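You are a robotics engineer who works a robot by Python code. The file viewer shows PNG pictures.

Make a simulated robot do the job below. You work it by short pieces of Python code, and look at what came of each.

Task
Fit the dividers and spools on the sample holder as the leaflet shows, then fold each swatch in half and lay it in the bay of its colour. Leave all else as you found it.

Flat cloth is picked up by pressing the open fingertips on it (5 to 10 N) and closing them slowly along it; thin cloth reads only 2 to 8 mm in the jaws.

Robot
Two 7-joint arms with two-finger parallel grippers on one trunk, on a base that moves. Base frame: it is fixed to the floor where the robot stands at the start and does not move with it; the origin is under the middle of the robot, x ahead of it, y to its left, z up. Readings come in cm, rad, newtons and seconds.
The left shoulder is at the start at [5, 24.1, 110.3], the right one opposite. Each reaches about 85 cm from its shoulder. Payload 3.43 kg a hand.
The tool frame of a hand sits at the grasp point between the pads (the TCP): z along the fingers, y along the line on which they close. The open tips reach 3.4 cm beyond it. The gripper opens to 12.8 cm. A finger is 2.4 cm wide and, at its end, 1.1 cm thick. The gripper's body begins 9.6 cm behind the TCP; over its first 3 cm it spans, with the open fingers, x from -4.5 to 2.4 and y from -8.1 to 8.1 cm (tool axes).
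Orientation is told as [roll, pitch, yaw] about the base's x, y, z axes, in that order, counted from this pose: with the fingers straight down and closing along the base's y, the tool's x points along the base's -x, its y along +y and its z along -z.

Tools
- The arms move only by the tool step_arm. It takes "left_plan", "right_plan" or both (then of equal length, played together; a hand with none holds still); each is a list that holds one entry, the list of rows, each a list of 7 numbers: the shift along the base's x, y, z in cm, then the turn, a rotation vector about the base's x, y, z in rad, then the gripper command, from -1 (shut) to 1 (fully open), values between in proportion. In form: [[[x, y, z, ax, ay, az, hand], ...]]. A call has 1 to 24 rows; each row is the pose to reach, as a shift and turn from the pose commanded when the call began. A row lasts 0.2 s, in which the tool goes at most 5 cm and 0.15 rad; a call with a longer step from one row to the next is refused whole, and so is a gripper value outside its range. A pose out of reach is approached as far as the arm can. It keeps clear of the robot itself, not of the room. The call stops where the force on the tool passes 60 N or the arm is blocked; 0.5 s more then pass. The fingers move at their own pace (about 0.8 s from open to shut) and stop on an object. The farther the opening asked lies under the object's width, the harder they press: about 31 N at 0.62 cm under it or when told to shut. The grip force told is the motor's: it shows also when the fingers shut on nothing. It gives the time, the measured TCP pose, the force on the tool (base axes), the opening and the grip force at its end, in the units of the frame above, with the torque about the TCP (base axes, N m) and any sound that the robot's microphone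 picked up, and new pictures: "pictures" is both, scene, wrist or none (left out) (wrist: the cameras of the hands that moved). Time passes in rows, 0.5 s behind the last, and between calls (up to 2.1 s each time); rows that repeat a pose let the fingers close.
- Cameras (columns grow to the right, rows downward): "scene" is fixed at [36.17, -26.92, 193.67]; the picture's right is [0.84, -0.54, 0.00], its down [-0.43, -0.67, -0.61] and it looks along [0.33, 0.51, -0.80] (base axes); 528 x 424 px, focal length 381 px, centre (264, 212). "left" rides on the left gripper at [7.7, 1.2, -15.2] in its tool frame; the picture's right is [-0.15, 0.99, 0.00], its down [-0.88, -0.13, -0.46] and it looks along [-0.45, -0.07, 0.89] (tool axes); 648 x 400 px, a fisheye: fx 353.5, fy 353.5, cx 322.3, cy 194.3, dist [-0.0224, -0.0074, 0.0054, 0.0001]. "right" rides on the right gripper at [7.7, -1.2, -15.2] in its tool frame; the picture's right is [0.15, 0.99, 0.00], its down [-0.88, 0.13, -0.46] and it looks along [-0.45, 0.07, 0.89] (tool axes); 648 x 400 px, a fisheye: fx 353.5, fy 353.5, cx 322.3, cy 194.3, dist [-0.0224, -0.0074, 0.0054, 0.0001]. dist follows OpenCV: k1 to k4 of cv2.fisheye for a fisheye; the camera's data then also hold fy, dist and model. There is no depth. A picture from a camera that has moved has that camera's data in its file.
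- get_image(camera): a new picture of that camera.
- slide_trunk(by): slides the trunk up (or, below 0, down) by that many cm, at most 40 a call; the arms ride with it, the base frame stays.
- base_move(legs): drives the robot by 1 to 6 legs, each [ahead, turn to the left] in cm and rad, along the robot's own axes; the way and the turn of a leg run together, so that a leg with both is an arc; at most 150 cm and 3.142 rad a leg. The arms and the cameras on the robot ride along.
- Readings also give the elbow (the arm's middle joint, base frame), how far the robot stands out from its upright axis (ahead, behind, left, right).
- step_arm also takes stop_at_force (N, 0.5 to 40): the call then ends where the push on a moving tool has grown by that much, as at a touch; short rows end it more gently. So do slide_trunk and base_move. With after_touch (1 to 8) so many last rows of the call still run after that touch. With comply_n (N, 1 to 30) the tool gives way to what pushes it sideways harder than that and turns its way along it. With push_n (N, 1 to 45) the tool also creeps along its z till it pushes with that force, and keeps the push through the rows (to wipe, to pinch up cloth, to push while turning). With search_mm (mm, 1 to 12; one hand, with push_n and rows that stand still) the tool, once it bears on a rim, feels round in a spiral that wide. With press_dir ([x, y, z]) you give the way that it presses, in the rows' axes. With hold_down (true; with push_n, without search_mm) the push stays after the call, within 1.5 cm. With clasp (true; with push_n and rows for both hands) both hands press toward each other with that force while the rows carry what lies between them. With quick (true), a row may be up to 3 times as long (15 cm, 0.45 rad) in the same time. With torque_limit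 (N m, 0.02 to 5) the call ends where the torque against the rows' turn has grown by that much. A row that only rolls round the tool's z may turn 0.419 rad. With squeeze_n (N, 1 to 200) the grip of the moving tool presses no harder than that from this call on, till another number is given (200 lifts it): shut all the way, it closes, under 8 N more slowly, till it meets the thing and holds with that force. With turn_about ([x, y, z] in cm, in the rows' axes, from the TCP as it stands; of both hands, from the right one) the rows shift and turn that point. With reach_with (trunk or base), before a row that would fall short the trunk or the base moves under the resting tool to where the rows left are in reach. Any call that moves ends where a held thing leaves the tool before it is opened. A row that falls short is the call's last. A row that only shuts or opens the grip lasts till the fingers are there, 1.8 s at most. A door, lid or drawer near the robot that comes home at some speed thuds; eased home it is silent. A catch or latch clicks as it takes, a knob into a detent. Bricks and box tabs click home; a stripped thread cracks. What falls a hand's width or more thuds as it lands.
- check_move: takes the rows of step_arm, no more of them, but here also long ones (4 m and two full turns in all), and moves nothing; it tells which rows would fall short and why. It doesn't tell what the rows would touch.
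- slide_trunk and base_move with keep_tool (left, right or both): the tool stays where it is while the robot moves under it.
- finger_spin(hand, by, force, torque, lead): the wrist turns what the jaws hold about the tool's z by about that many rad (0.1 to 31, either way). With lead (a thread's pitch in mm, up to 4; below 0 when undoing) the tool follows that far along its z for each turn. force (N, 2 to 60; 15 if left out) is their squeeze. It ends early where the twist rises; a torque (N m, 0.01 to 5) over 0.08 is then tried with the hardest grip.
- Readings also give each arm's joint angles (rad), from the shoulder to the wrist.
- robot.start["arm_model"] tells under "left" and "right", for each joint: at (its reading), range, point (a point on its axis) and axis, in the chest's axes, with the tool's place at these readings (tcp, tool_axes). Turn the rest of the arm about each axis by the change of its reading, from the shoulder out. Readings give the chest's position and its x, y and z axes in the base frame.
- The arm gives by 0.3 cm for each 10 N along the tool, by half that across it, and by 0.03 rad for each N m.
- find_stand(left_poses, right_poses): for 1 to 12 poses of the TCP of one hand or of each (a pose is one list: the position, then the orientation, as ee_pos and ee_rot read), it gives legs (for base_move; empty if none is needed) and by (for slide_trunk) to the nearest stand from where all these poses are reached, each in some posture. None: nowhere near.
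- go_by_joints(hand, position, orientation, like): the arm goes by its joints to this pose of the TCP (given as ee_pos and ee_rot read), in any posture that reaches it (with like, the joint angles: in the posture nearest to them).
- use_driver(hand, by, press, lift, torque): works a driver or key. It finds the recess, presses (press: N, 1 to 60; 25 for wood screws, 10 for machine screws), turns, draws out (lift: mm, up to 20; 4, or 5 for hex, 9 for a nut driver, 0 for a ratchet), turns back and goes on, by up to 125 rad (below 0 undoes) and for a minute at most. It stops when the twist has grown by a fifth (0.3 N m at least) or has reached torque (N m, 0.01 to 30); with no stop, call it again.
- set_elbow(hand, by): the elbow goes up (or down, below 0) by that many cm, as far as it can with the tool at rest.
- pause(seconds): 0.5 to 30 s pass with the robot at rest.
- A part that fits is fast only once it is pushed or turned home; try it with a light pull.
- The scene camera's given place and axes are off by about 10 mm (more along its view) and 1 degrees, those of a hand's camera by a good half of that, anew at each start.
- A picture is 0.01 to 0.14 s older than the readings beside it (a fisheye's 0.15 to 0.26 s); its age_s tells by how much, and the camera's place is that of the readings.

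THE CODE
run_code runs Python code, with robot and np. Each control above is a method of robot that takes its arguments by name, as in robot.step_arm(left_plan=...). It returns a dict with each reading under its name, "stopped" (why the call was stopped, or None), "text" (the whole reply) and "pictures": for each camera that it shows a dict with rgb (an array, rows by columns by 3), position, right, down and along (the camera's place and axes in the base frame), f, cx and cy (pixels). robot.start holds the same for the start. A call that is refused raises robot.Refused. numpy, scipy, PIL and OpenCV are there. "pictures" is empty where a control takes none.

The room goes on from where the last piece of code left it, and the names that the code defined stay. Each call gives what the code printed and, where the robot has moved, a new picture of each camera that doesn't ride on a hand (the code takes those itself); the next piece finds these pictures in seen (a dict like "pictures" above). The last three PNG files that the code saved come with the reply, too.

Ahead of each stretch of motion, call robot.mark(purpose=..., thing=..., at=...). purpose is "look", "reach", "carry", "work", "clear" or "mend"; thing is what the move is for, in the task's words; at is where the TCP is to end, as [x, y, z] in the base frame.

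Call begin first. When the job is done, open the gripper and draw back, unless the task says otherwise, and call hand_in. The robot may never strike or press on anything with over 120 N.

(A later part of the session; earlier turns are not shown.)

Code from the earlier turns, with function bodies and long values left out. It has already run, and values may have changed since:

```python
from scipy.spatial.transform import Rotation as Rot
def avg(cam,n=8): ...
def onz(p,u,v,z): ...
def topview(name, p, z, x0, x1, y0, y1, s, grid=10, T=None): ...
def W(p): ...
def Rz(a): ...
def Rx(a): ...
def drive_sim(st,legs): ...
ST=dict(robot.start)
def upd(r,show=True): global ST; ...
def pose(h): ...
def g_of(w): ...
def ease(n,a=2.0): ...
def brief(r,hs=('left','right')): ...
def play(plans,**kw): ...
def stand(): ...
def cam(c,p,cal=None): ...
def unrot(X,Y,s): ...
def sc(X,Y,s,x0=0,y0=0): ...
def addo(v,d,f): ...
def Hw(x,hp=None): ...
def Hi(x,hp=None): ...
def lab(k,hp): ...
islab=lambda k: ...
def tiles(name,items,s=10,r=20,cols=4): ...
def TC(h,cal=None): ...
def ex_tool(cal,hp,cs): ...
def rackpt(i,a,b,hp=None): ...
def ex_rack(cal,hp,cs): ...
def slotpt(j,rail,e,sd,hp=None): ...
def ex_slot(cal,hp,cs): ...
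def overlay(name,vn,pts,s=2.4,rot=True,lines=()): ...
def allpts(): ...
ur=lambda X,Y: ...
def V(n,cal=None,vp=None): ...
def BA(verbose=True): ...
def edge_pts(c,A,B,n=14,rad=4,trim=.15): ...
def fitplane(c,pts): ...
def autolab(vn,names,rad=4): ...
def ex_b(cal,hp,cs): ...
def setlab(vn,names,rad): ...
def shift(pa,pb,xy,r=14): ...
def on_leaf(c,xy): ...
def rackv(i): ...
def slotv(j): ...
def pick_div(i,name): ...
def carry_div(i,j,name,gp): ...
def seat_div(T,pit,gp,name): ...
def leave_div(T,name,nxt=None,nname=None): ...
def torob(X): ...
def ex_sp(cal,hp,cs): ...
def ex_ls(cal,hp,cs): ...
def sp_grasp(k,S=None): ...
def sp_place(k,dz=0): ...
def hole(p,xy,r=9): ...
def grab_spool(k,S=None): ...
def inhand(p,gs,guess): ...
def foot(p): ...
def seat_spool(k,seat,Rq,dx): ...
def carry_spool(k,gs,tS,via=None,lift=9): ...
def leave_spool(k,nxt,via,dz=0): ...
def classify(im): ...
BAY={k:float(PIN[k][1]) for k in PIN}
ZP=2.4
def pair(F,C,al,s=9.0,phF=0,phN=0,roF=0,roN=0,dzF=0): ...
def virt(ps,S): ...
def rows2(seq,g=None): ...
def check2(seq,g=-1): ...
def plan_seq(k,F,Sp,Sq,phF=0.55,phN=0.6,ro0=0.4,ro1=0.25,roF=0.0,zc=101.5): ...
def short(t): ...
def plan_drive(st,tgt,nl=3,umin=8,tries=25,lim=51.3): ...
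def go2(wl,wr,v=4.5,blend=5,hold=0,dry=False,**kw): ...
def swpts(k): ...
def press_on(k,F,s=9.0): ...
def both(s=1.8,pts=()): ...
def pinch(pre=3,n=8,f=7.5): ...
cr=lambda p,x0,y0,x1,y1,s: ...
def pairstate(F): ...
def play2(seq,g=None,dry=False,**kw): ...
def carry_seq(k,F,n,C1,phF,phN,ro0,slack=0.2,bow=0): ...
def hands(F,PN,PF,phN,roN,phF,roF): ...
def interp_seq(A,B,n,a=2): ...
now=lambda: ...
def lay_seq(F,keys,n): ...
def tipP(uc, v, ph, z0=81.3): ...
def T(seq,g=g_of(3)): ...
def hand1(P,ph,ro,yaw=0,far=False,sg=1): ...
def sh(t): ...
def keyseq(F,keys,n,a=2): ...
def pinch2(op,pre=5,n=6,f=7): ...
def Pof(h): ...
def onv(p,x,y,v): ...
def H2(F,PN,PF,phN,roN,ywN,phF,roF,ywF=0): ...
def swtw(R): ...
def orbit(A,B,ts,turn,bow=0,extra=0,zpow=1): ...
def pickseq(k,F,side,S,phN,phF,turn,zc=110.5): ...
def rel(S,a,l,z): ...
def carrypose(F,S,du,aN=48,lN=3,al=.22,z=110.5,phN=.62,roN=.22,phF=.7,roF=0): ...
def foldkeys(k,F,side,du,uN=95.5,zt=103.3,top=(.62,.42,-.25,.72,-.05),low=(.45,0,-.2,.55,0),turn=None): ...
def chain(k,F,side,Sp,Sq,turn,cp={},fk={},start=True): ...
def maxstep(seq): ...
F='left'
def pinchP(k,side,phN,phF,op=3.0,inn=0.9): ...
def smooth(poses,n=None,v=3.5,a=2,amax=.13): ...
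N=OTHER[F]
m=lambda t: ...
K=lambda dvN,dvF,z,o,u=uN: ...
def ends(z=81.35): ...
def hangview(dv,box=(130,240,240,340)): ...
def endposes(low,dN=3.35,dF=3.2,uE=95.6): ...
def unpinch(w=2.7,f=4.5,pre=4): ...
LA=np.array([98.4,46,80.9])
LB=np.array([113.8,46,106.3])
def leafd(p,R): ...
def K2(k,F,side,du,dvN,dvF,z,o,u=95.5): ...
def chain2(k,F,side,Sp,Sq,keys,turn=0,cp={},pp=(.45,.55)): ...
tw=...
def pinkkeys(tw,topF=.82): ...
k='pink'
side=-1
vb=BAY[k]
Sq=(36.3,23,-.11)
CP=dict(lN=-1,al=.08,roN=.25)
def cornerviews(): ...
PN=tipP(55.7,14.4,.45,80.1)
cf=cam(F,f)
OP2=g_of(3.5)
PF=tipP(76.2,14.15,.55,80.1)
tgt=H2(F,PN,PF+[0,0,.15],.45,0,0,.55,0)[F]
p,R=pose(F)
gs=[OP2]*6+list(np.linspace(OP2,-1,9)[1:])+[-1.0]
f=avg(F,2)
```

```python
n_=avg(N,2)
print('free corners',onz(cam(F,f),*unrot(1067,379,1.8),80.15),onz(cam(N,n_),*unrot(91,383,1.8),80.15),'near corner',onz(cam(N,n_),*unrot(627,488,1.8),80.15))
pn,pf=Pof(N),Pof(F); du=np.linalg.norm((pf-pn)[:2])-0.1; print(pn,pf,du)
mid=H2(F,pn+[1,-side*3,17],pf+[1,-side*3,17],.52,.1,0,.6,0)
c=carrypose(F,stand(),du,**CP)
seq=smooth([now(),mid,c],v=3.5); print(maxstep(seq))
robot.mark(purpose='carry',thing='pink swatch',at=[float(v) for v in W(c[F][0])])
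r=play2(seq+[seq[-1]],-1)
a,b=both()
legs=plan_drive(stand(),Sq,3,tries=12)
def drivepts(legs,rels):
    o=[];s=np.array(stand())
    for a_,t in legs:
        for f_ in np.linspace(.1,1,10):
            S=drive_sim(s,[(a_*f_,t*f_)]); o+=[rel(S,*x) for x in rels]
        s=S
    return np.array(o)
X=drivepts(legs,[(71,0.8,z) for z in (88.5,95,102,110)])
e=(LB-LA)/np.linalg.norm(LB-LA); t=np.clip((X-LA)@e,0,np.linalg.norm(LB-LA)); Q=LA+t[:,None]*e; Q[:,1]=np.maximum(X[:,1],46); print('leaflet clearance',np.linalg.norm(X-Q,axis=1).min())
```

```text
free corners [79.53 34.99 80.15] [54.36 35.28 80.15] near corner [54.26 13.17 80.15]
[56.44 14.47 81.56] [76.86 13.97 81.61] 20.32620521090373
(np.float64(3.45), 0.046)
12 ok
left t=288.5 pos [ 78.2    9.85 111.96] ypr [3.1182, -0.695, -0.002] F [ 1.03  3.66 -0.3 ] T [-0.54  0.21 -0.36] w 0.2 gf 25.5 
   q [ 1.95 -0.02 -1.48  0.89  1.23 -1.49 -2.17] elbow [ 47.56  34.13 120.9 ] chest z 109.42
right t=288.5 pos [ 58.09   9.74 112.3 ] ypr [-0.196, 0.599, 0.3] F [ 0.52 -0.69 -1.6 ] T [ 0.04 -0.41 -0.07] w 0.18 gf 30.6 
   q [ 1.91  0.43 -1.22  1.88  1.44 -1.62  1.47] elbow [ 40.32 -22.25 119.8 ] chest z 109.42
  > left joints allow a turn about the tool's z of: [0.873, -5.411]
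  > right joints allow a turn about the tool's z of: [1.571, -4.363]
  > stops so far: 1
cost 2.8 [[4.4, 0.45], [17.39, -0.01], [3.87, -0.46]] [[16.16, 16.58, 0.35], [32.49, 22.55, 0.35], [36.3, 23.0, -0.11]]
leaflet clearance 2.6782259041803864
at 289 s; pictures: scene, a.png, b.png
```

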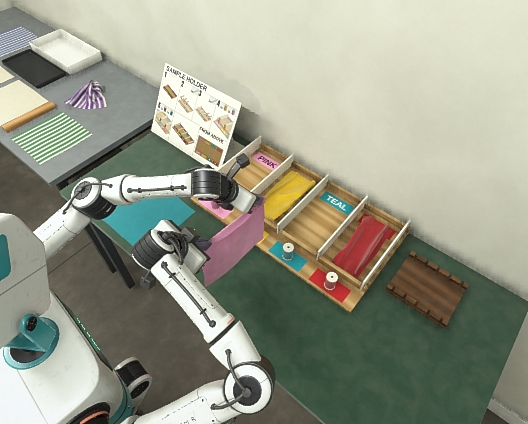

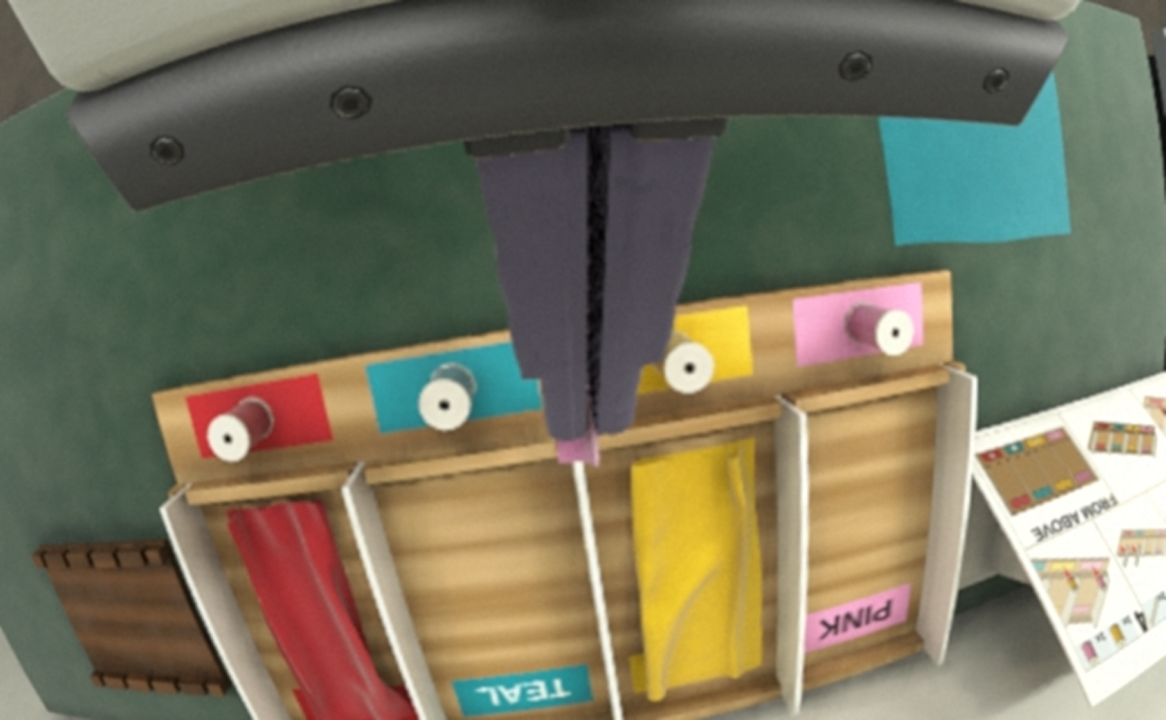

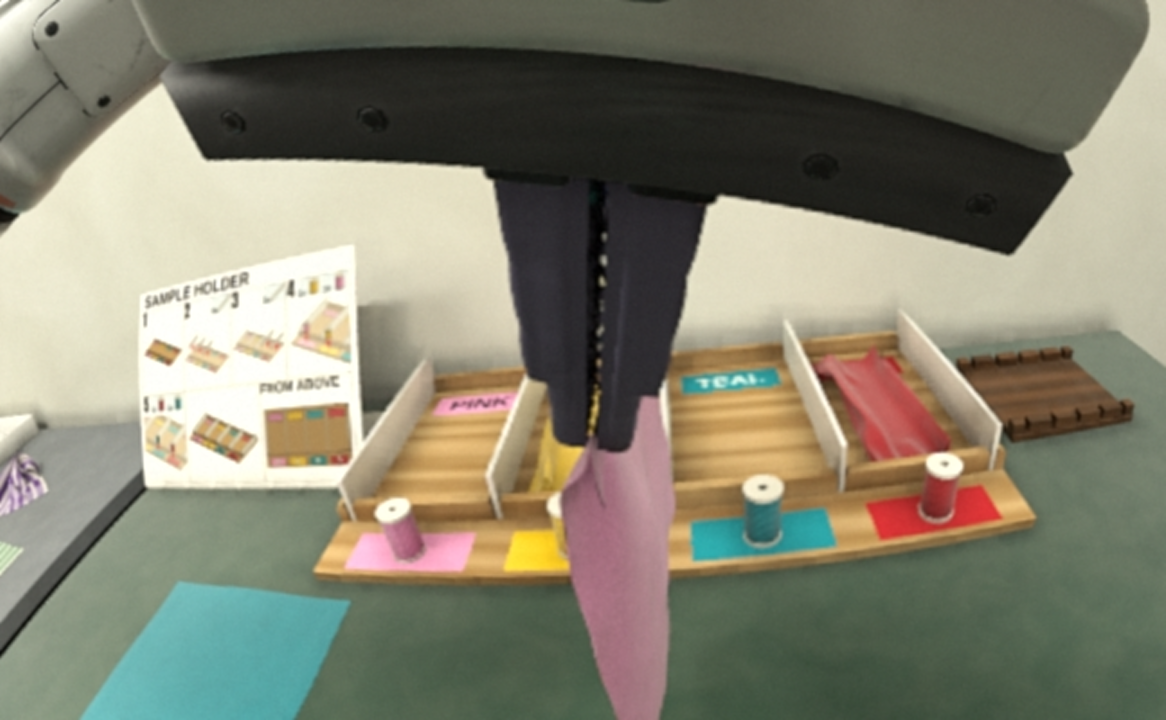

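```python
Sq=(36.3,22.5,-.105); legs=plan_drive(stand(),Sq,3,tries=12)
robot.mark(purpose='carry',thing='pink swatch',at=[float(v) for v in W(K2(k,F,side,du,*pinkkeys(tw)[1])[F][0])])
r=upd(robot.base_move(legs=legs),False); print(stand()); brief(r)
PK=lambda *x:K2(k,F,side,du,*x)
ks=pinkkeys(tw)
poses=[now(),PK(7.5,7.0,110.3,(.64,.28,-.15,.78,0,0),90.5),PK(5.2,5.6,108.6,(.64,.3,-.2,.82,0,0),94.3),PK(5.0,5.6,107,(.63,.29,-.2,.82,0,0),95.1),PK(5.2,5.8,104.8,(.62,.28,-.2,.82,0,0),95.3)]
print(Pof(N),Pof(F))
seq=smooth(poses,v=2.6); print(maxstep(seq)); print(np.round([[*(s_[N][0]+ZP*s_[N][1][:,2]),*(s_[F][0]+ZP*s_[F][1][:,2])] for s_ in seq],1))
print(sh(T(seq[1::2]+[PK(*x) for x in ks[2:]],-1)))
```

```text
cost 2.7 [[4.53, 0.43], [16.73, -0.0], [4.25, -0.44]] [[16.29, 16.55, 0.34], [32.11, 22.02, 0.33], [36.3, 22.5, -0.11]]
(np.float64(36.04523624260948), np.float64(22.24353263792584), -0.10999999999999999)
left t=293.1 pos [102.35  15.41 111.88] ypr [3.1082, -0.693, -0.002] F [ 0.46  2.16 -0.8 ] T [-0.35  0.03 -0.12] w 0.18 gf 25.0 
   q [ 1.94 -0.02 -1.48  0.89  1.23 -1.49 -2.17] elbow [ 71.92  40.08 120.9 ] chest z 109.42
right t=293.1 pos [ 82.24  15.48 112.27] ypr [-0.207, 0.595, 0.304] F [ 0.37 -0.85 -0.4 ] T [ 0.17 -0.26  0.02] w 0.18 gf 31.2 
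   q [ 1.91  0.43 -1.22  1.88  1.44 -1.62  1.47] elbow [ 64.14 -16.35 119.7 ] chest z 109.42
  > stops so far: 1
[ 83.64  15.92 110.37] [103.88  15.36 110.03]
(np.float64(2.57), 0.028)
[[ 83.8  16.9 110.4 104.1  16.5 110.1]
 [ 84.4  18.8 110.4 104.7  19.  110.2]
 [ 85.3  20.9 110.4 105.6  21.4 110.2]
 [ 86.3  22.8 110.4 106.6  23.6 110.3]
 [ 87.4  24.5 110.3 107.7  25.4 110.3]
 [ 88.7  26.1 110.3 109.   26.9 110.3]
 [ 90.   27.5 110.3 110.3  28.1 110.3]
 [ 91.6  28.8 110.1 111.9  29.  110.1]
 [ 93.6  29.9 109.2 113.9  29.7 109.2]
 [ 94.9  30.4 107.7 115.2  29.8 107.7]
 [ 95.3  30.4 105.7 115.6  29.8 105.7]
 [ 95.3  30.2 104.8 115.6  29.6 104.8]]
ok
at 293 s; pictures: scene
```

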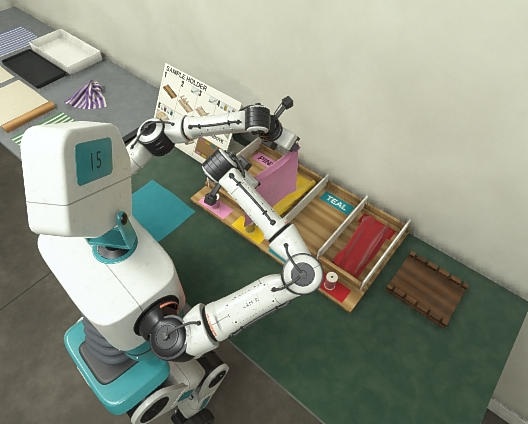

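```python
poses=[now(),PK(6.8,6.4,110.4,(.64,.28,-.15,.78,0,0),90.5),PK(5.4,5.2,108.8,(.64,.3,-.2,.82,0,0),94.3),PK(5.6,5.3,107,(.63,.29,-.2,.82,0,0),95.1),PK(6.3,5.8,104.8,(.62,.28,-.2,.82,0,0),95.3)]
seq=smooth(poses,v=2.5)
r=play2(seq+[seq[-1]],-1)
if r: hangview(5.8,(105,215,215,315))
```

```text
13 ok
left t=299.0 pos [113.79  29.64 106.52] ypr [3.1412, -0.815, -0.003] F [-0.81  4.13 -1.7 ] T [-0.5   0.04 -0.46] w 0.18 gf 24.9 
   q [ 1.78  0.24 -1.51  0.87  1.09 -1.2  -2.34] elbow [ 73.87  48.06 116.  ] chest z 109.46
right t=299.0 pos [ 94.05  28.39 106.69] ypr [0.001, 0.592, 0.342] F [ 3.59 -0.59  0.  ] T [ 0.04  0.19 -0.01] w 0.18 gf 30.6 
   q [ 1.76  0.04 -1.3   1.28  1.3  -1.32  1.05] elbow [ 68.71  -4.99 115.7 ] chest z 109.46
  > left joints allow a turn about the tool's z of: [0.698, -4.538]
  > right joints allow a turn about the tool's z of: [2.269, -4.014]
  > stops so far: 1
at 300 s; pictures: scene, a.png, c.png
```

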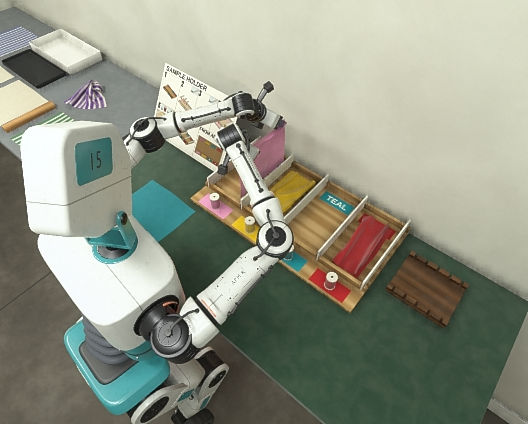

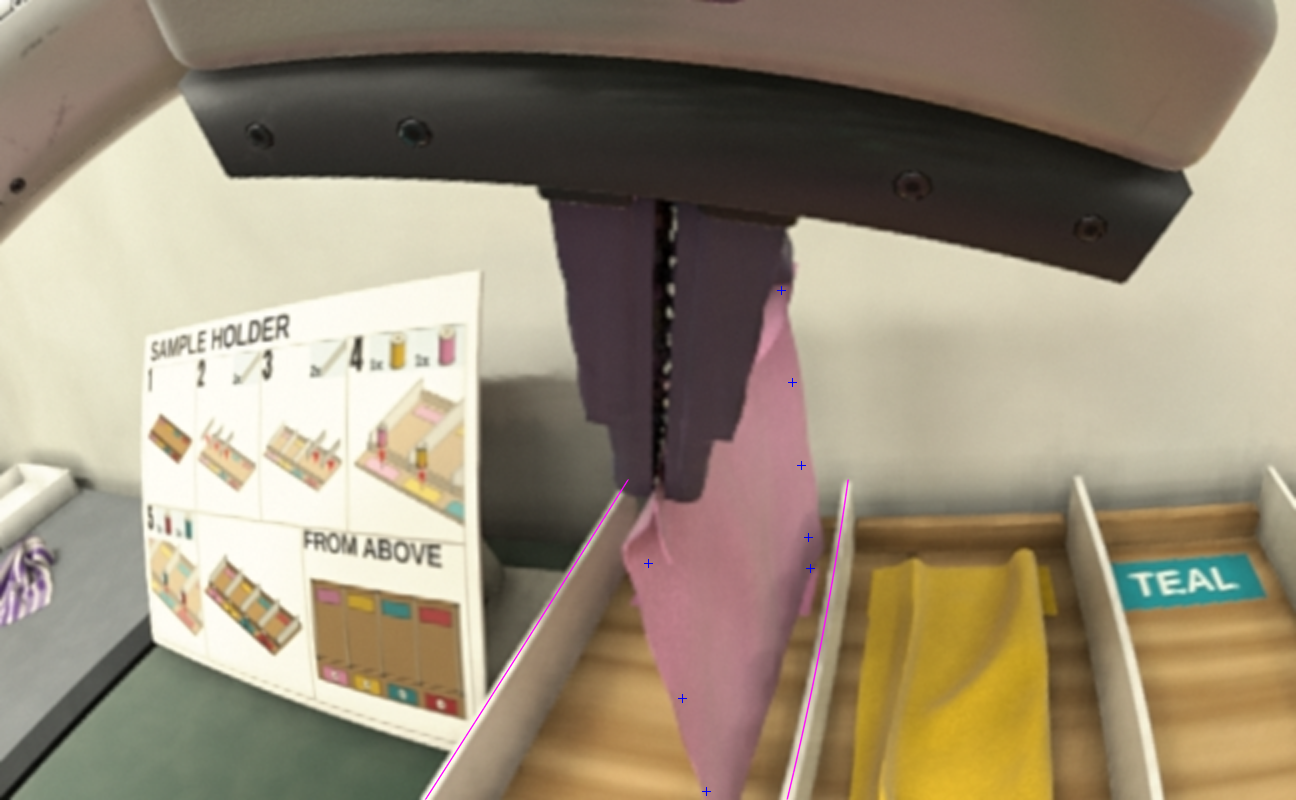

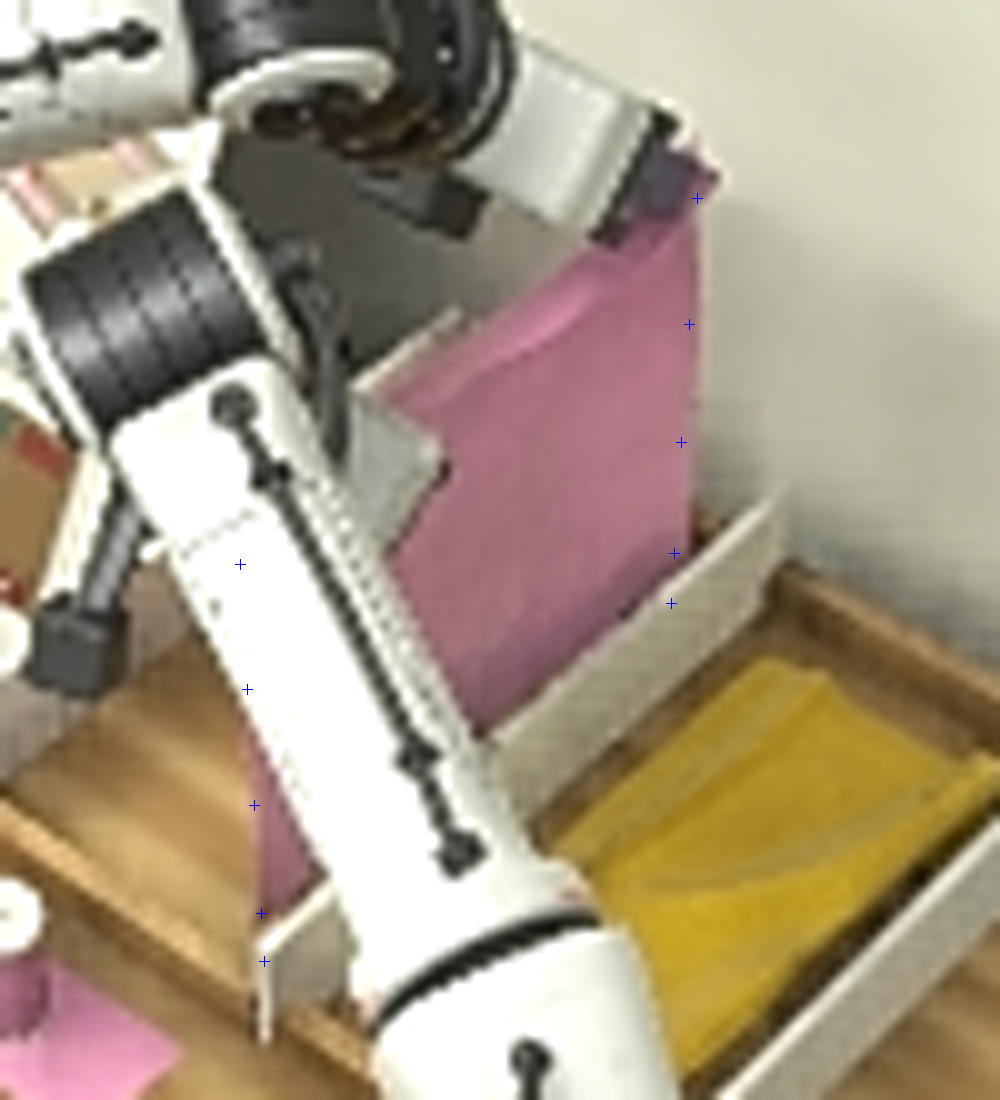

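```python
o0=np.array((.62,.28,-.2,.82,0,0)); o1=np.array((.58,.35,-.2,.8,.12,tw))
rows=[(0.5,104.8),(0.7,104.5),(-0.4,103.7),(-2.4,103.0),(-4.2,102.2),(-5.5,101.2),(-6.6,100.0),(-7.7,98.6),(-8.8,97.1),(-9.8,95.6),(-10.6,94.2),(-11.1,93.2),(-11.3,92.8),(-11.3,92.8)]
seq=[PK(6.3+d-(104.8-z)*.03,5.8+d+(104.8-z)*.01,z,o0+(o1-o0)*min(1,(104.8-z)/9),95.3) for d,z in rows]; print(maxstep(seq),[round(leafd(*s_[F]),1) for s_ in seq])
robot.mark(purpose='work',thing='fold the pink swatch in half in the pink bay',at=[float(v) for v in W(PK(*ks[-1])[F][0])])
if min(leafd(*s_[F]) for s_ in seq)>2.3:
    r=play2(seq,-1)
    if r: ends()
```

```text
(np.float64(2.13), 0.031) [np.float64(13.0), np.float64(13.1), np.float64(12.0), np.float64(10.5), np.float64(9.1), np.float64(8.1), np.float64(7.2), np.float64(6.4), np.float64(5.7), np.float64(4.9), np.float64(4.1), np.float64(3.5), np.float64(3.3), np.float64(3.3)]
14 ok
right t=302.7 pos [94.14 39.84 94.72] ypr [-0.02, 0.55, 0.408] F [ 2.81 -1.08 -0.2 ] T [ 0.32 -0.21 -0.16] w 0.18 gf 31.1 
   q [ 1.59 -0.25 -1.45  1.01  1.19 -1.09  1.13] elbow [ 68.84   4.18 110.1 ] chest z 109.3
left t=302.7 pos [113.9   40.73  94.41] ypr [-2.91, -0.805, 0.087] F [-2.77  2.54 -0.1 ] T [-0.23  0.14 -0.15] w 0.18 gf 24.6 
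   q [ 1.62  0.53 -1.61  1.12  0.97 -1.05 -2.07] elbow [ 72.65  56.61 110.5 ] chest z 109.3
  > left joints allow a turn about the tool's z of: [1.047, -1.571]
  > right joints allow a turn about the tool's z of: [0.175, -1.745]
  > stops so far: 1
at 303 s; pictures: scene, b.png, a.png, c.png
```

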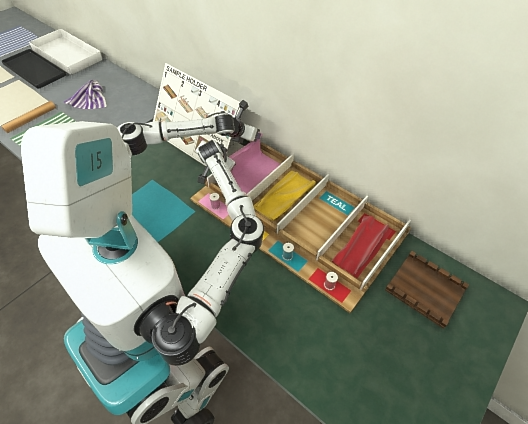

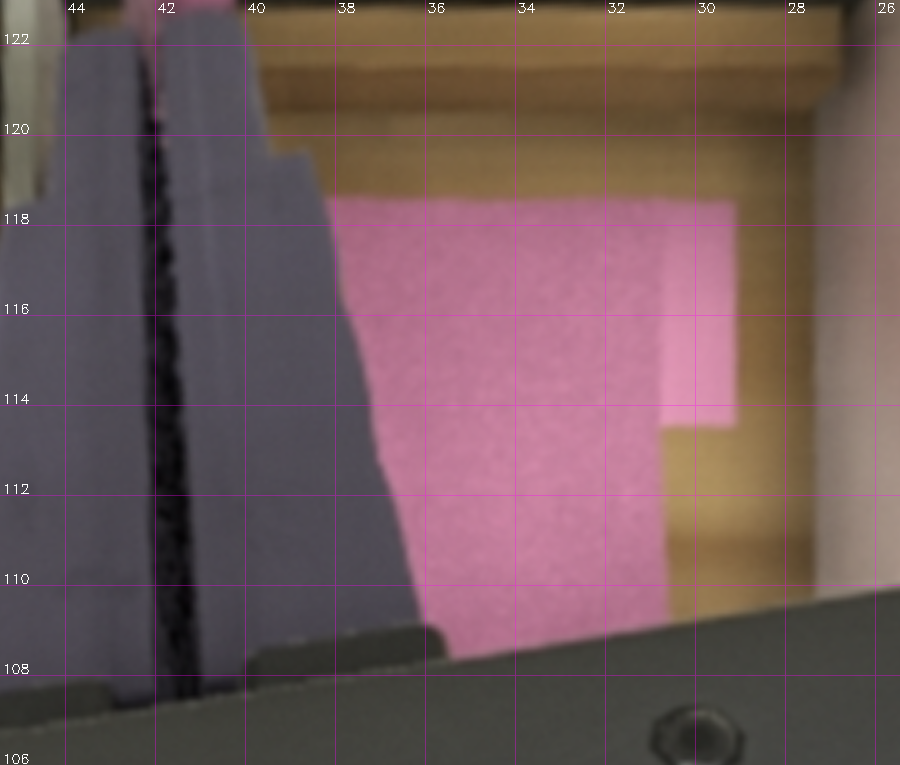

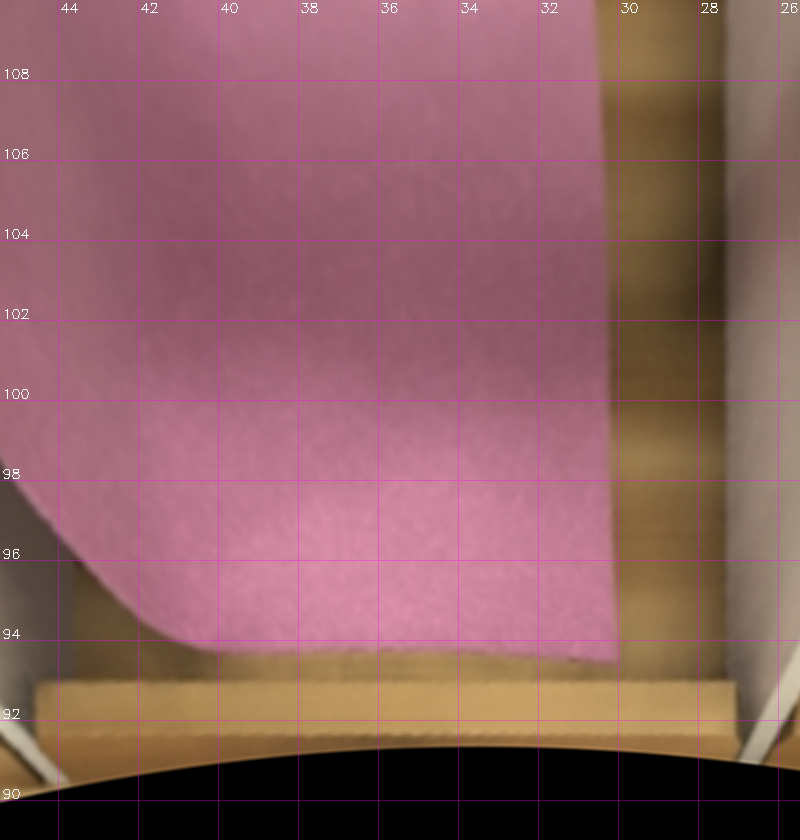

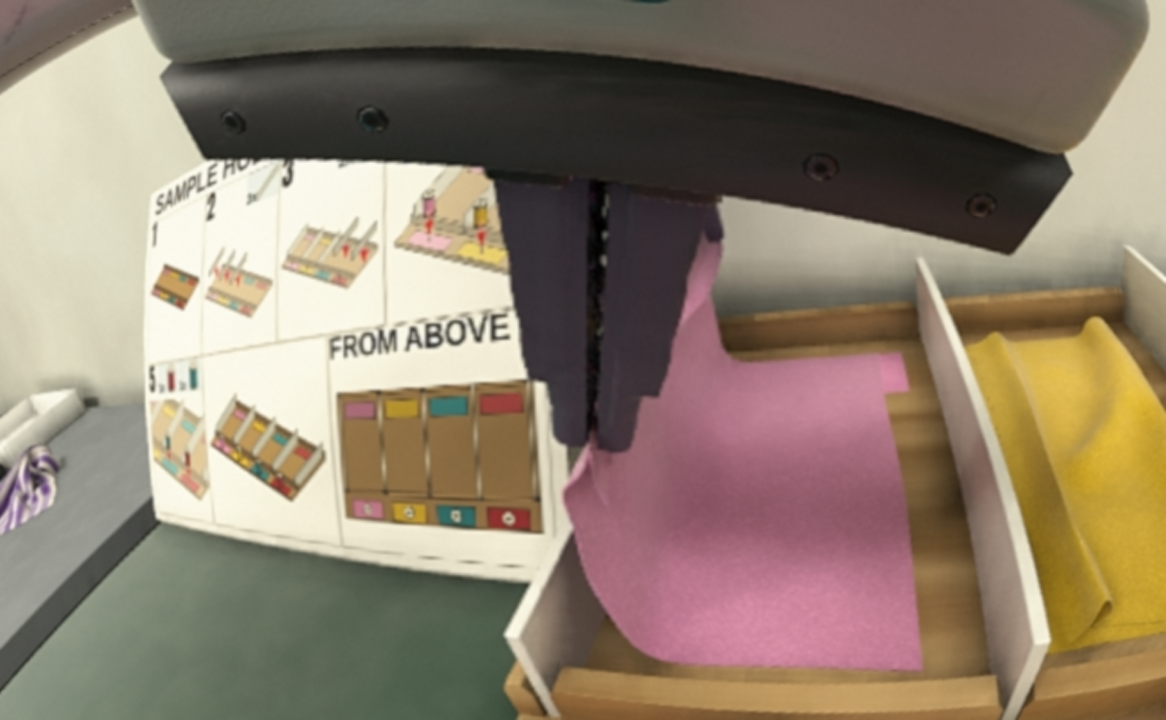

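```python
poses=[now(),PK(-2.4,-2.6,89.9,(.56,.25,-.17,.78,.16,tw),95.4),PK(1.2,.9,86.9,(.53,.12,-.12,.68,.1,tw*.55),95.5),PK(3.1,2.7,84.6,(.5,.03,-.08,.62,0.02,tw*.1),95.6),PK(2.7,2.25,83.15,(.5,0,-.06,.59,0,0),95.65)]
seq=smooth(poses,n=11); print(maxstep(seq),[round(leafd(*s_[F]),1) for s_ in seq])
if min(leafd(*s_[F]) for s_ in seq)>2.2:
    r=play2(seq+[seq[-1]],-1)
    if r: a,b=both()
```

```text
(np.float64(1.41), 0.052) [np.float64(3.1), np.float64(2.9), np.float64(2.4), np.float64(2.3), np.float64(2.7), np.float64(3.3), np.float64(4.1), np.float64(5.0), np.float64(5.4), np.float64(5.1), np.float64(4.7)]
12 ok
left t=305.5 pos [114.65  33.19  85.21] ypr [-3.135, -0.595, 0.009] F [-1.54  2.78 -1.2 ] T [-0.53 -0.15 -0.08] w 0.18 gf 25.1 
   q [ 1.49  0.2  -1.57  0.62  1.2  -0.99 -2.5 ] elbow [ 74.56  46.59 107.  ] chest z 109.39
right t=305.5 pos [94.41 32.7  85.24] ypr [0.059, 0.496, 0.005] F [ 2.14 -0.87 -1.  ] T [ 0.12  0.16 -0.14] w 0.18 gf 31.0 
   q [ 1.52 -0.3  -1.62  0.92  1.11 -1.28  1.14] elbow [ 68.39   5.78 107.8 ] chest z 109.39
  > left joints allow a turn about the tool's z of: [0.524, -5.585]
  > right joints allow a turn about the tool's z of: [1.571, -0.698]
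  > stops so far: 1
at 305 s; pictures: scene, a.png, b.png
```

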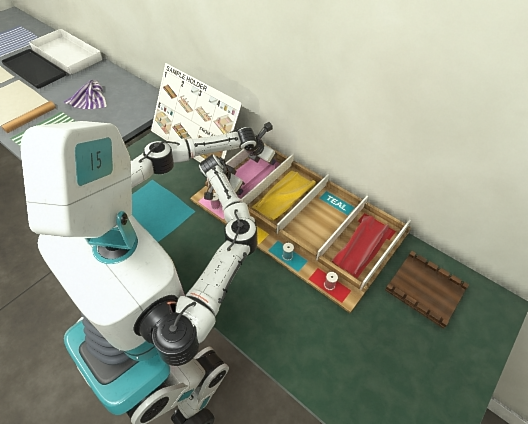

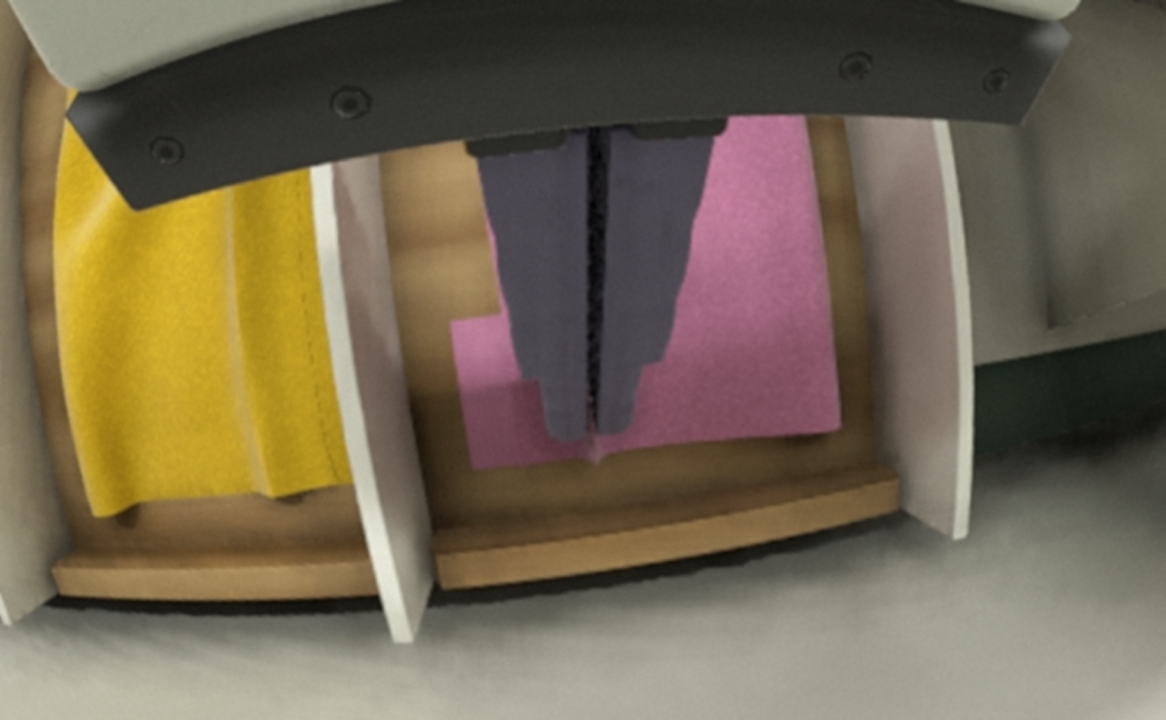

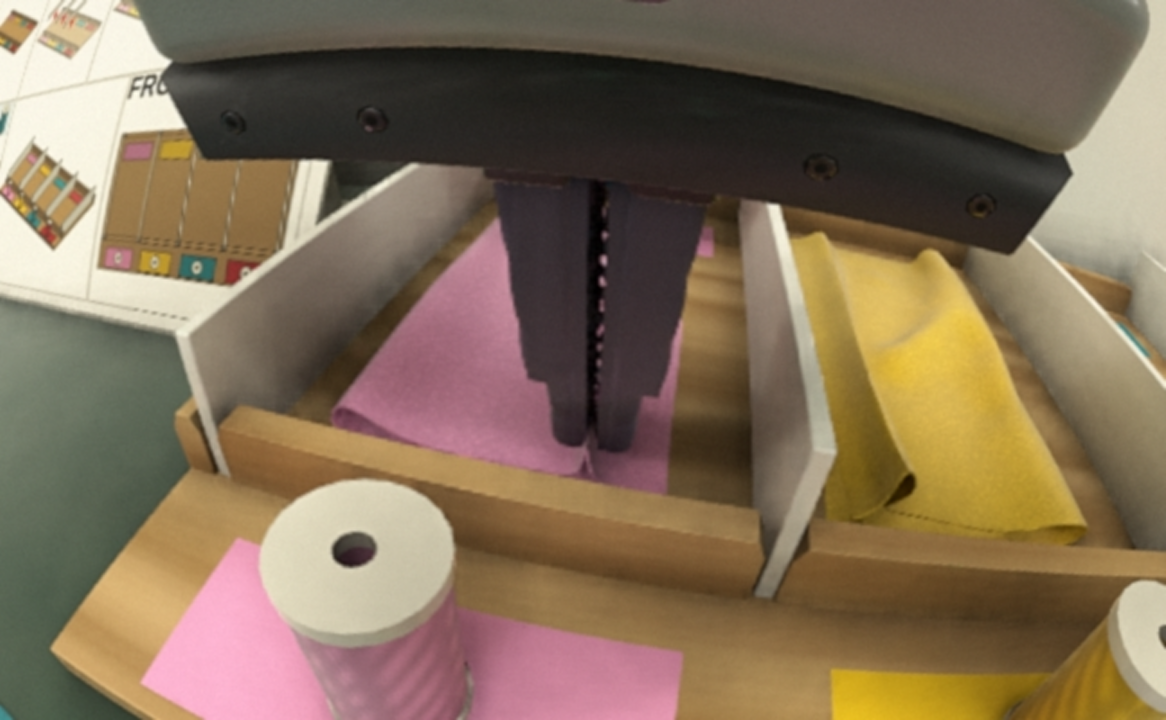

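```python
robot.mark(purpose='clear',thing='pink swatch',at=[float(v) for v in W(np.array([111.2,vb-1.5,94]))])
r=unpinch(2.7,5,5)
pn,pf=Pof(N),Pof(F)
poses=[now(),H2(F,pn+[0,0,3],pf+[-.3,0,3],.5,0.02,-.06,.58,0),H2(F,[94,vb-1.5,92],[112.5,vb-1.5,92],.48,.1,-.12,.55,0)]
seq=smooth(poses,n=6); seq+=[seq[-1]]; print([round(leafd(*s_[F]),1) for s_ in seq])
r=play2(seq,[g_of(2.7)]*2+[g_of(3.4)]*5)
ends(81.6)
```

```text
left t=307.7 pos [114.67  33.21  84.84] ypr [-3.134, -0.599, 0.005] F [-3.24  3.73  4.9 ] T [-0.67 -0.28 -0.17] w 2.73 gf 0.0 
   q [ 1.48  0.2  -1.57  0.61  1.19 -0.99 -2.5 ] elbow [ 74.53  46.49 106.7 ] chest z 109.4
right t=307.7 pos [94.42 32.64 84.94] ypr [0.06, 0.494, 0.002] F [ 1.84 -0.15  2.8 ] T [-0.02  0.12  0.  ] w 2.64 gf 0.0 
   q [ 1.51 -0.31 -1.62  0.91  1.1  -1.28  1.13] elbow [ 68.32   5.91 107.6 ] chest z 109.4
  > left_mean force: [-2.89, 2.98, 3.1]
  > right_mean force: [1.65, -0.48, 3.43]
  > left joints allow a turn about the tool's z of: [0.524, -5.585]
  > right joints allow a turn about the tool's z of: [1.047, -0.873]
  > stops so far: 1
[np.float64(4.7), np.float64(4.7), np.float64(4.6), np.float64(4.4), np.float64(4.8), np.float64(5.1), np.float64(5.1)]
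7 ok
left t=310.1 pos [111.2   33.91  93.64] ypr [3.1342, -0.55, -0.005] F [0.05 3.54 0.5 ] T [-0.58  0.   -0.2 ] w 3.45 gf 0.0 
   q [ 1.62  0.34 -1.52  0.9   1.22 -1.23 -2.43] elbow [ 74.22  50.88 111.2 ] chest z 109.5
right t=310.1 pos [92.96 33.57 93.87] ypr [0.066, 0.478, 0.11] F [ 1.09 -0.86 -0.3 ] T [ 0.23 -0.2  -0.01] w 3.45 gf 0.0 
   q [ 1.63 -0.23 -1.47  1.04  1.2  -1.36  1.1 ] elbow [ 68.85   3.55 111.6 ] chest z 109.5
  > left joints allow a turn about the tool's z of: [0.524, -4.712]
  > right joints allow a turn about the tool's z of: [1.571, -2.967]
  > stops so far: 1
at 310 s; pictures: scene, b.png, a.png, c.png
```

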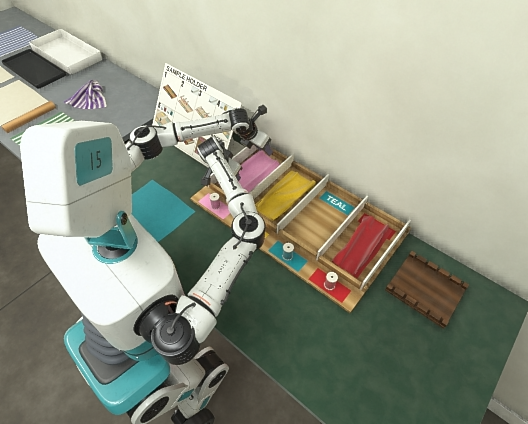

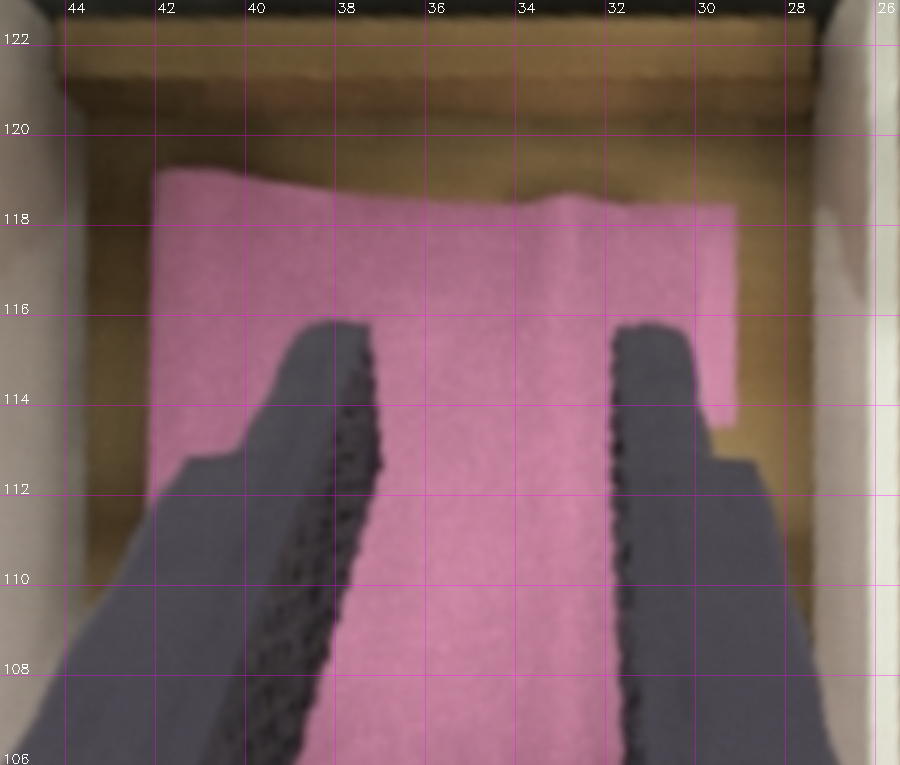

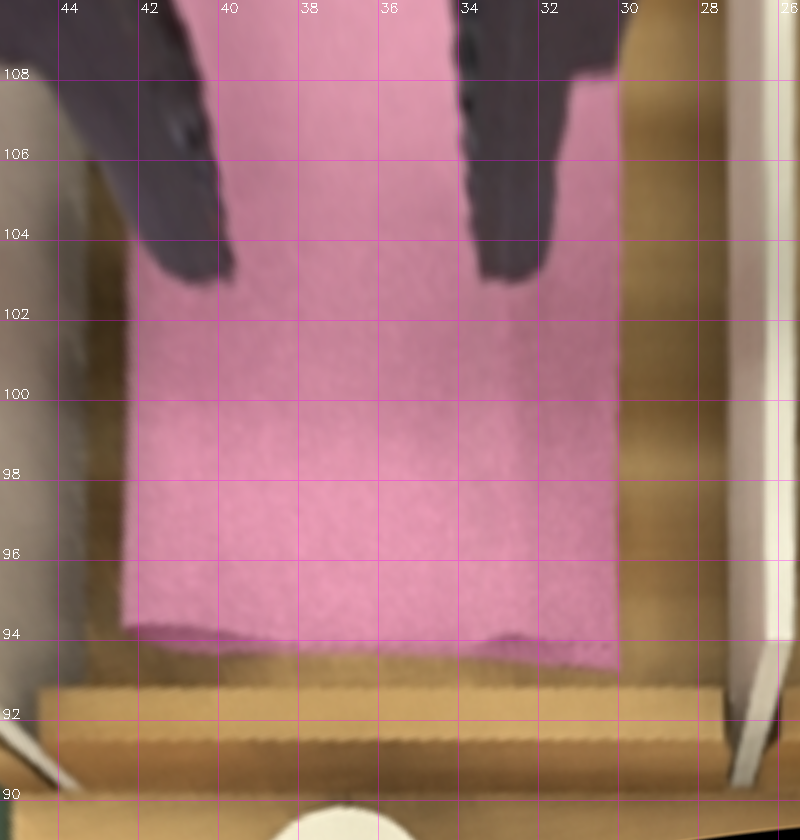

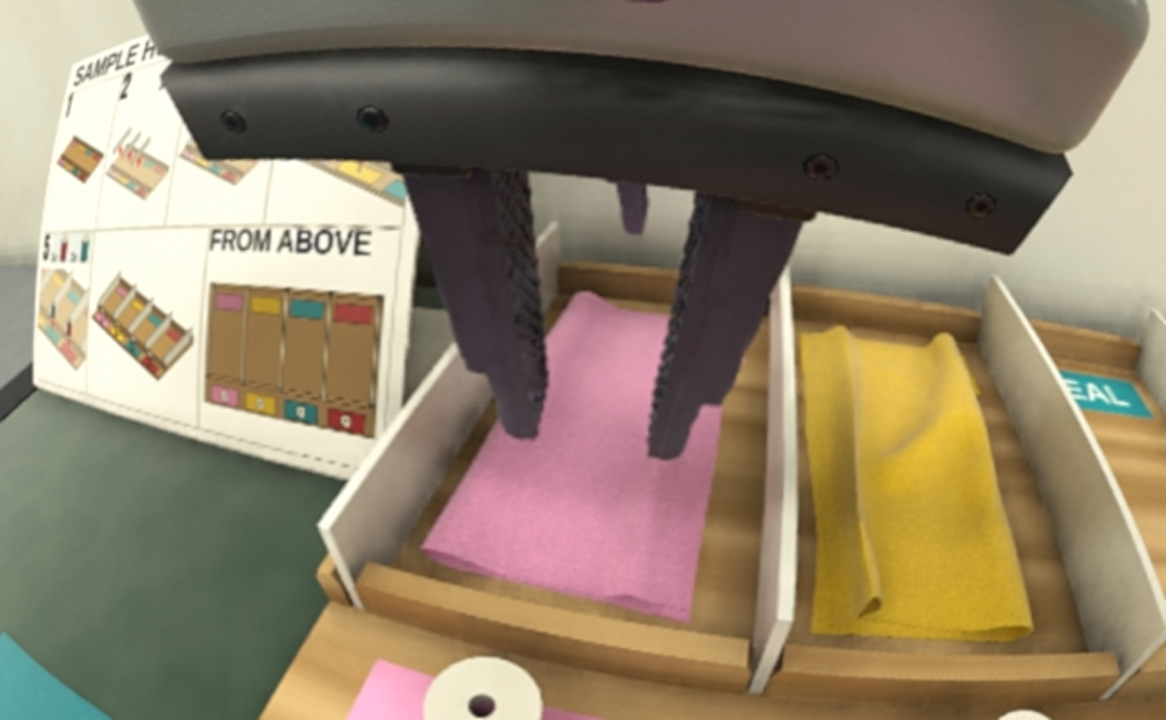

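```python
def tealkeys():
    return [(4.2,5.0,107.2,(.62,.42,-.25,.72,-.05,0),94.3),(5.2,6.3,104.8,(.62,.42,-.25,.72,-.05,0),95.3),(-1,-.4,100.3,(.58,.32,-.24,.68,-.03,0),95.3),(-5.6,-5.6,92.5,(.5,.13,-.2,.62,0,0),95.3),(-2.6,-2.6,89.8,(.52,.1,-.2,.6,0,0),95.4),(1.5,1.5,86.8,(.55,.06,-.18,.57,0,0),95.5),(3.5,3.5,84.6,(.57,.03,-.17,.55,0,0),95.6),(3.0,3.0,83.15,(.58,0,-.15,.55,0,0),95.6)]
for Sq in [(36.3,10.6,.1),(36.3,9.6,.1),(36.3,10,.08),(36.3,11.5,.1)]:
    q=chain2('teal','right',-1,(19.5,17.3,.6),Sq,tealkeys(),turn=2.5); print(Sq,len(q),sh(T(q)))
Sq=(36.3,10.3,.1)
for S in [(19.5,17.3,.6),(17,17,.55),(16,15,.6),(14,16,.55),(17,19,.45),(14,18,.45)]:
    print(S,sh(T(chain2('teal','right',-1,S,Sq,tealkeys(),turn=2.5)[:11]))); plan_drive(stand(),S,3,tries=8); plan_drive(S,Sq,4,tries=8)
```

```text
(36.3, 10.6, 0.1) 20 ok
(36.3, 9.6, 0.1) 20 ok
(36.3, 10, 0.08) 20 ok
(36.3, 11.5, 0.1) 20 ok
(19.5, 17.3, 0.6) ok
cost 1.7 [[-3.81, 0.22], [-5.56, 0.23], [-8.24, 0.26]] [[32.24, 22.25, 0.11], [26.83, 21.02, 0.34], [19.5, 17.3, 0.6]]
cost 3.3 [[-11.77, -0.25], [2.39, -0.4], [14.18, -0.13], [10.85, 0.28]] [[9.06, 11.92, 0.35], [11.41, 12.29, -0.04], [25.49, 10.72, -0.18], [36.3, 10.3, 0.1]]
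(17, 17, 0.55) ok
cost 1.7 [[-4.45, 0.22], [-6.45, 0.22], [-9.21, 0.23]] [[31.61, 22.26, 0.11], [25.33, 20.89, 0.32], [17.0, 17.0, 0.55]]
cost 3.3 [[-9.82, -0.29], [4.19, -0.39], [14.87, -0.08], [9.56, 0.32]] [[8.0, 13.15, 0.26], [12.15, 13.41, -0.13], [26.79, 10.85, -0.22], [36.3, 10.3, 0.1]]
(16, 15, 0.6) ok
cost 1.9 [[-3.79, 0.27], [-7.22, 0.24], [-10.69, 0.19]] [[32.27, 22.16, 0.16], [25.36, 20.14, 0.41], [16.0, 15.0, 0.6]]
cost 3.0 [[-8.44, -0.3], [4.27, -0.35], [13.41, -0.1], [10.35, 0.25]] [[8.43, 11.32, 0.3], [12.64, 11.87, -0.05], [25.98, 10.55, -0.15], [36.3, 10.3, 0.1]]
(14, 16, 0.55) ok
cost 1.9 [[-5.11, 0.23], [-8.4, 0.24], [-9.79, 0.19]] [[30.94, 22.24, 0.12], [22.79, 20.28, 0.36], [14.0, 16.0, 0.55]]
cost 3.2 [[-6.53, -0.31], [4.41, -0.39], [15.03, -0.07], [9.22, 0.33]] [[8.0, 13.5, 0.24], [12.37, 13.69, -0.15], [27.14, 10.88, -0.23], [36.3, 10.3, 0.1]]
(17, 19, 0.45) ok
cost 1.6 [[-6.14, 0.18], [-7.66, 0.21], [-5.77, 0.17]] [[29.92, 22.39, 0.07], [22.39, 21.06, 0.28], [17.0, 19.0, 0.45]]
cost 3.5 [[-9.42, -0.33], [5.99, -0.41], [16.53, -0.01], [6.66, 0.4]] [[8.0, 16.37, 0.12], [13.92, 15.85, -0.29], [29.72, 10.98, -0.3], [36.3, 10.3, 0.1]]
(14, 18, 0.45) ok
cost 1.7 [[-5.34, 0.16], [-6.93, 0.17], [-10.47, 0.23]] [[30.72, 22.41, 0.05], [23.86, 21.46, 0.22], [14.0, 18.0, 0.45]]
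cost 3.4 [[-6.23, -0.4], [7.77, -0.36], [15.54, 0.03], [5.86, 0.39]] [[8.0, 16.48, 0.05], [15.66, 15.44, -0.32], [30.5, 10.84, -0.29], [36.3, 10.3, 0.1]]
at 310 s; pictures: scene
```

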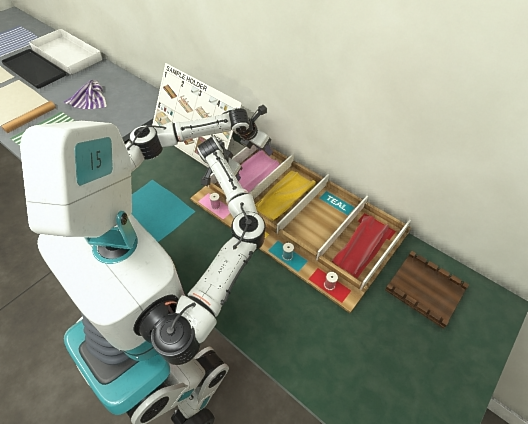

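```python
k='teal'; F='right'; N='left'; side=-1; vb=BAY[k]; Sp=(16,15,.6); Sq=(36.3,10.2,.1); OPW=3.4; OP=g_of(OPW)
PN,PF=pinchP(k,side,.45,.55,op=OPW,inn=.95)
hv=virt(H2(F,PN+[0,0,9.5],PF+[0,0,9.5],.45,0,0,.55,0),Sp)
for n in range(17,24):
    seq=orbit(now(),hv,ease(n,2),2.5,bow=1.5,extra=2)
    if maxstep(seq)[1]<.146: break
dl=min(leafd(*s_[h]) for s_ in seq for h in s_); print(n,maxstep(seq),dl,{h:hv[h][0].round(1) for h in hv})
robot.mark(purpose='reach',thing='teal swatch',at=[float(v) for v in W(PF+[-1.25,0,2])])
r=play2(seq,OP) if dl>3.5 else None
if r:
    legs=plan_drive(stand(),Sp,3,tries=10)
    c=stand(); dm=99; s_=np.array(c)
    for a_,t in legs:
        for f_ in np.linspace(.1,1,10):
            S=drive_sim(s_,[(a_*f_,t*f_)]); A=Rz(S[2]-c[2])
            for h,(p,R) in now().items(): dm=min(dm,leafd(A@(p-[c[0],c[1],0])+[S[0],S[1],0],A@R))
        s_=S
    print('leaflet',dm)
    if dm>5:
        r=upd(robot.base_move(legs=legs),False); print(stand()); brief(r)
        cornerviews(); topview('c.png',V('S0'),80.15,50,84,34,48,28,grid=1)
```

```text
19 (np.float64(2.91), 0.144) 5.084359020869006 {'left': array([84.1, 17.6, 93.2]), 'right': array([99.5,  4.3, 93.1])}
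19 ok
left t=314.4 pos [84.04 17.53 93.21] ypr [-0.708, 0.454, 0.003] F [-1.72  3.57  0.6 ] T [-0.53  0.09 -0.05] w 3.45 gf 0.1 
   q [ 1.46  0.41 -1.28  1.88  1.21 -1.53  0.81] elbow [ 73.67  53.15 106.6 ] chest z 109.36
right t=314.4 pos [99.43  4.36 93.09] ypr [2.437, -0.553, 0.009] F [2.96 0.44 0.4 ] T [ 0.07  0.29 -0.33] w 3.45 gf 0.0 
   q [ 1.78  0.15 -1.81  1.11  1.29 -1.48 -1.56] elbow [ 68.36  -8.13 115.3 ] chest z 109.36
  > left joints allow a turn about the tool's z of: [3.84, -2.443]
  > right joints allow a turn about the tool's z of: [4.712, -1.396]
  > stops so far: 1
cost 1.9 [[-3.8, 0.27], [-7.21, 0.24], [-10.68, 0.2]] [[32.26, 22.15, 0.16], [25.35, 20.14, 0.4], [16.0, 15.0, 0.6]]
leaflet 17.100949402102177
(np.float64(16.090409927798788), np.float64(15.06699400528832), 0.5960000000000001)
left t=317.7 pos [55.72 42.51 93.22] ypr [-0.006, 0.454, 0.004] F [-1.07 -0.4  -1.1 ] T [-0.07 -0.23  0.19] w 3.45 gf 0.2 
   q [ 1.46  0.41 -1.28  1.88  1.21 -1.53  0.81] elbow [ 24.79  62.98 106.6 ] chest z 109.36
right t=317.7 pos [76.04 42.38 93.12] ypr [3.1372, -0.553, 0.007] F [ 1.32  0.53 -0.5 ] T [-0.03 -0.05 -0.13] w 3.45 gf 0.0 
   q [ 1.78  0.15 -1.8   1.11  1.29 -1.48 -1.56] elbow [ 60.4   12.77 115.3 ] chest z 109.36
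  > stops so far: 1
at 318 s; pictures: scene, a.png, b.png, c.png
```

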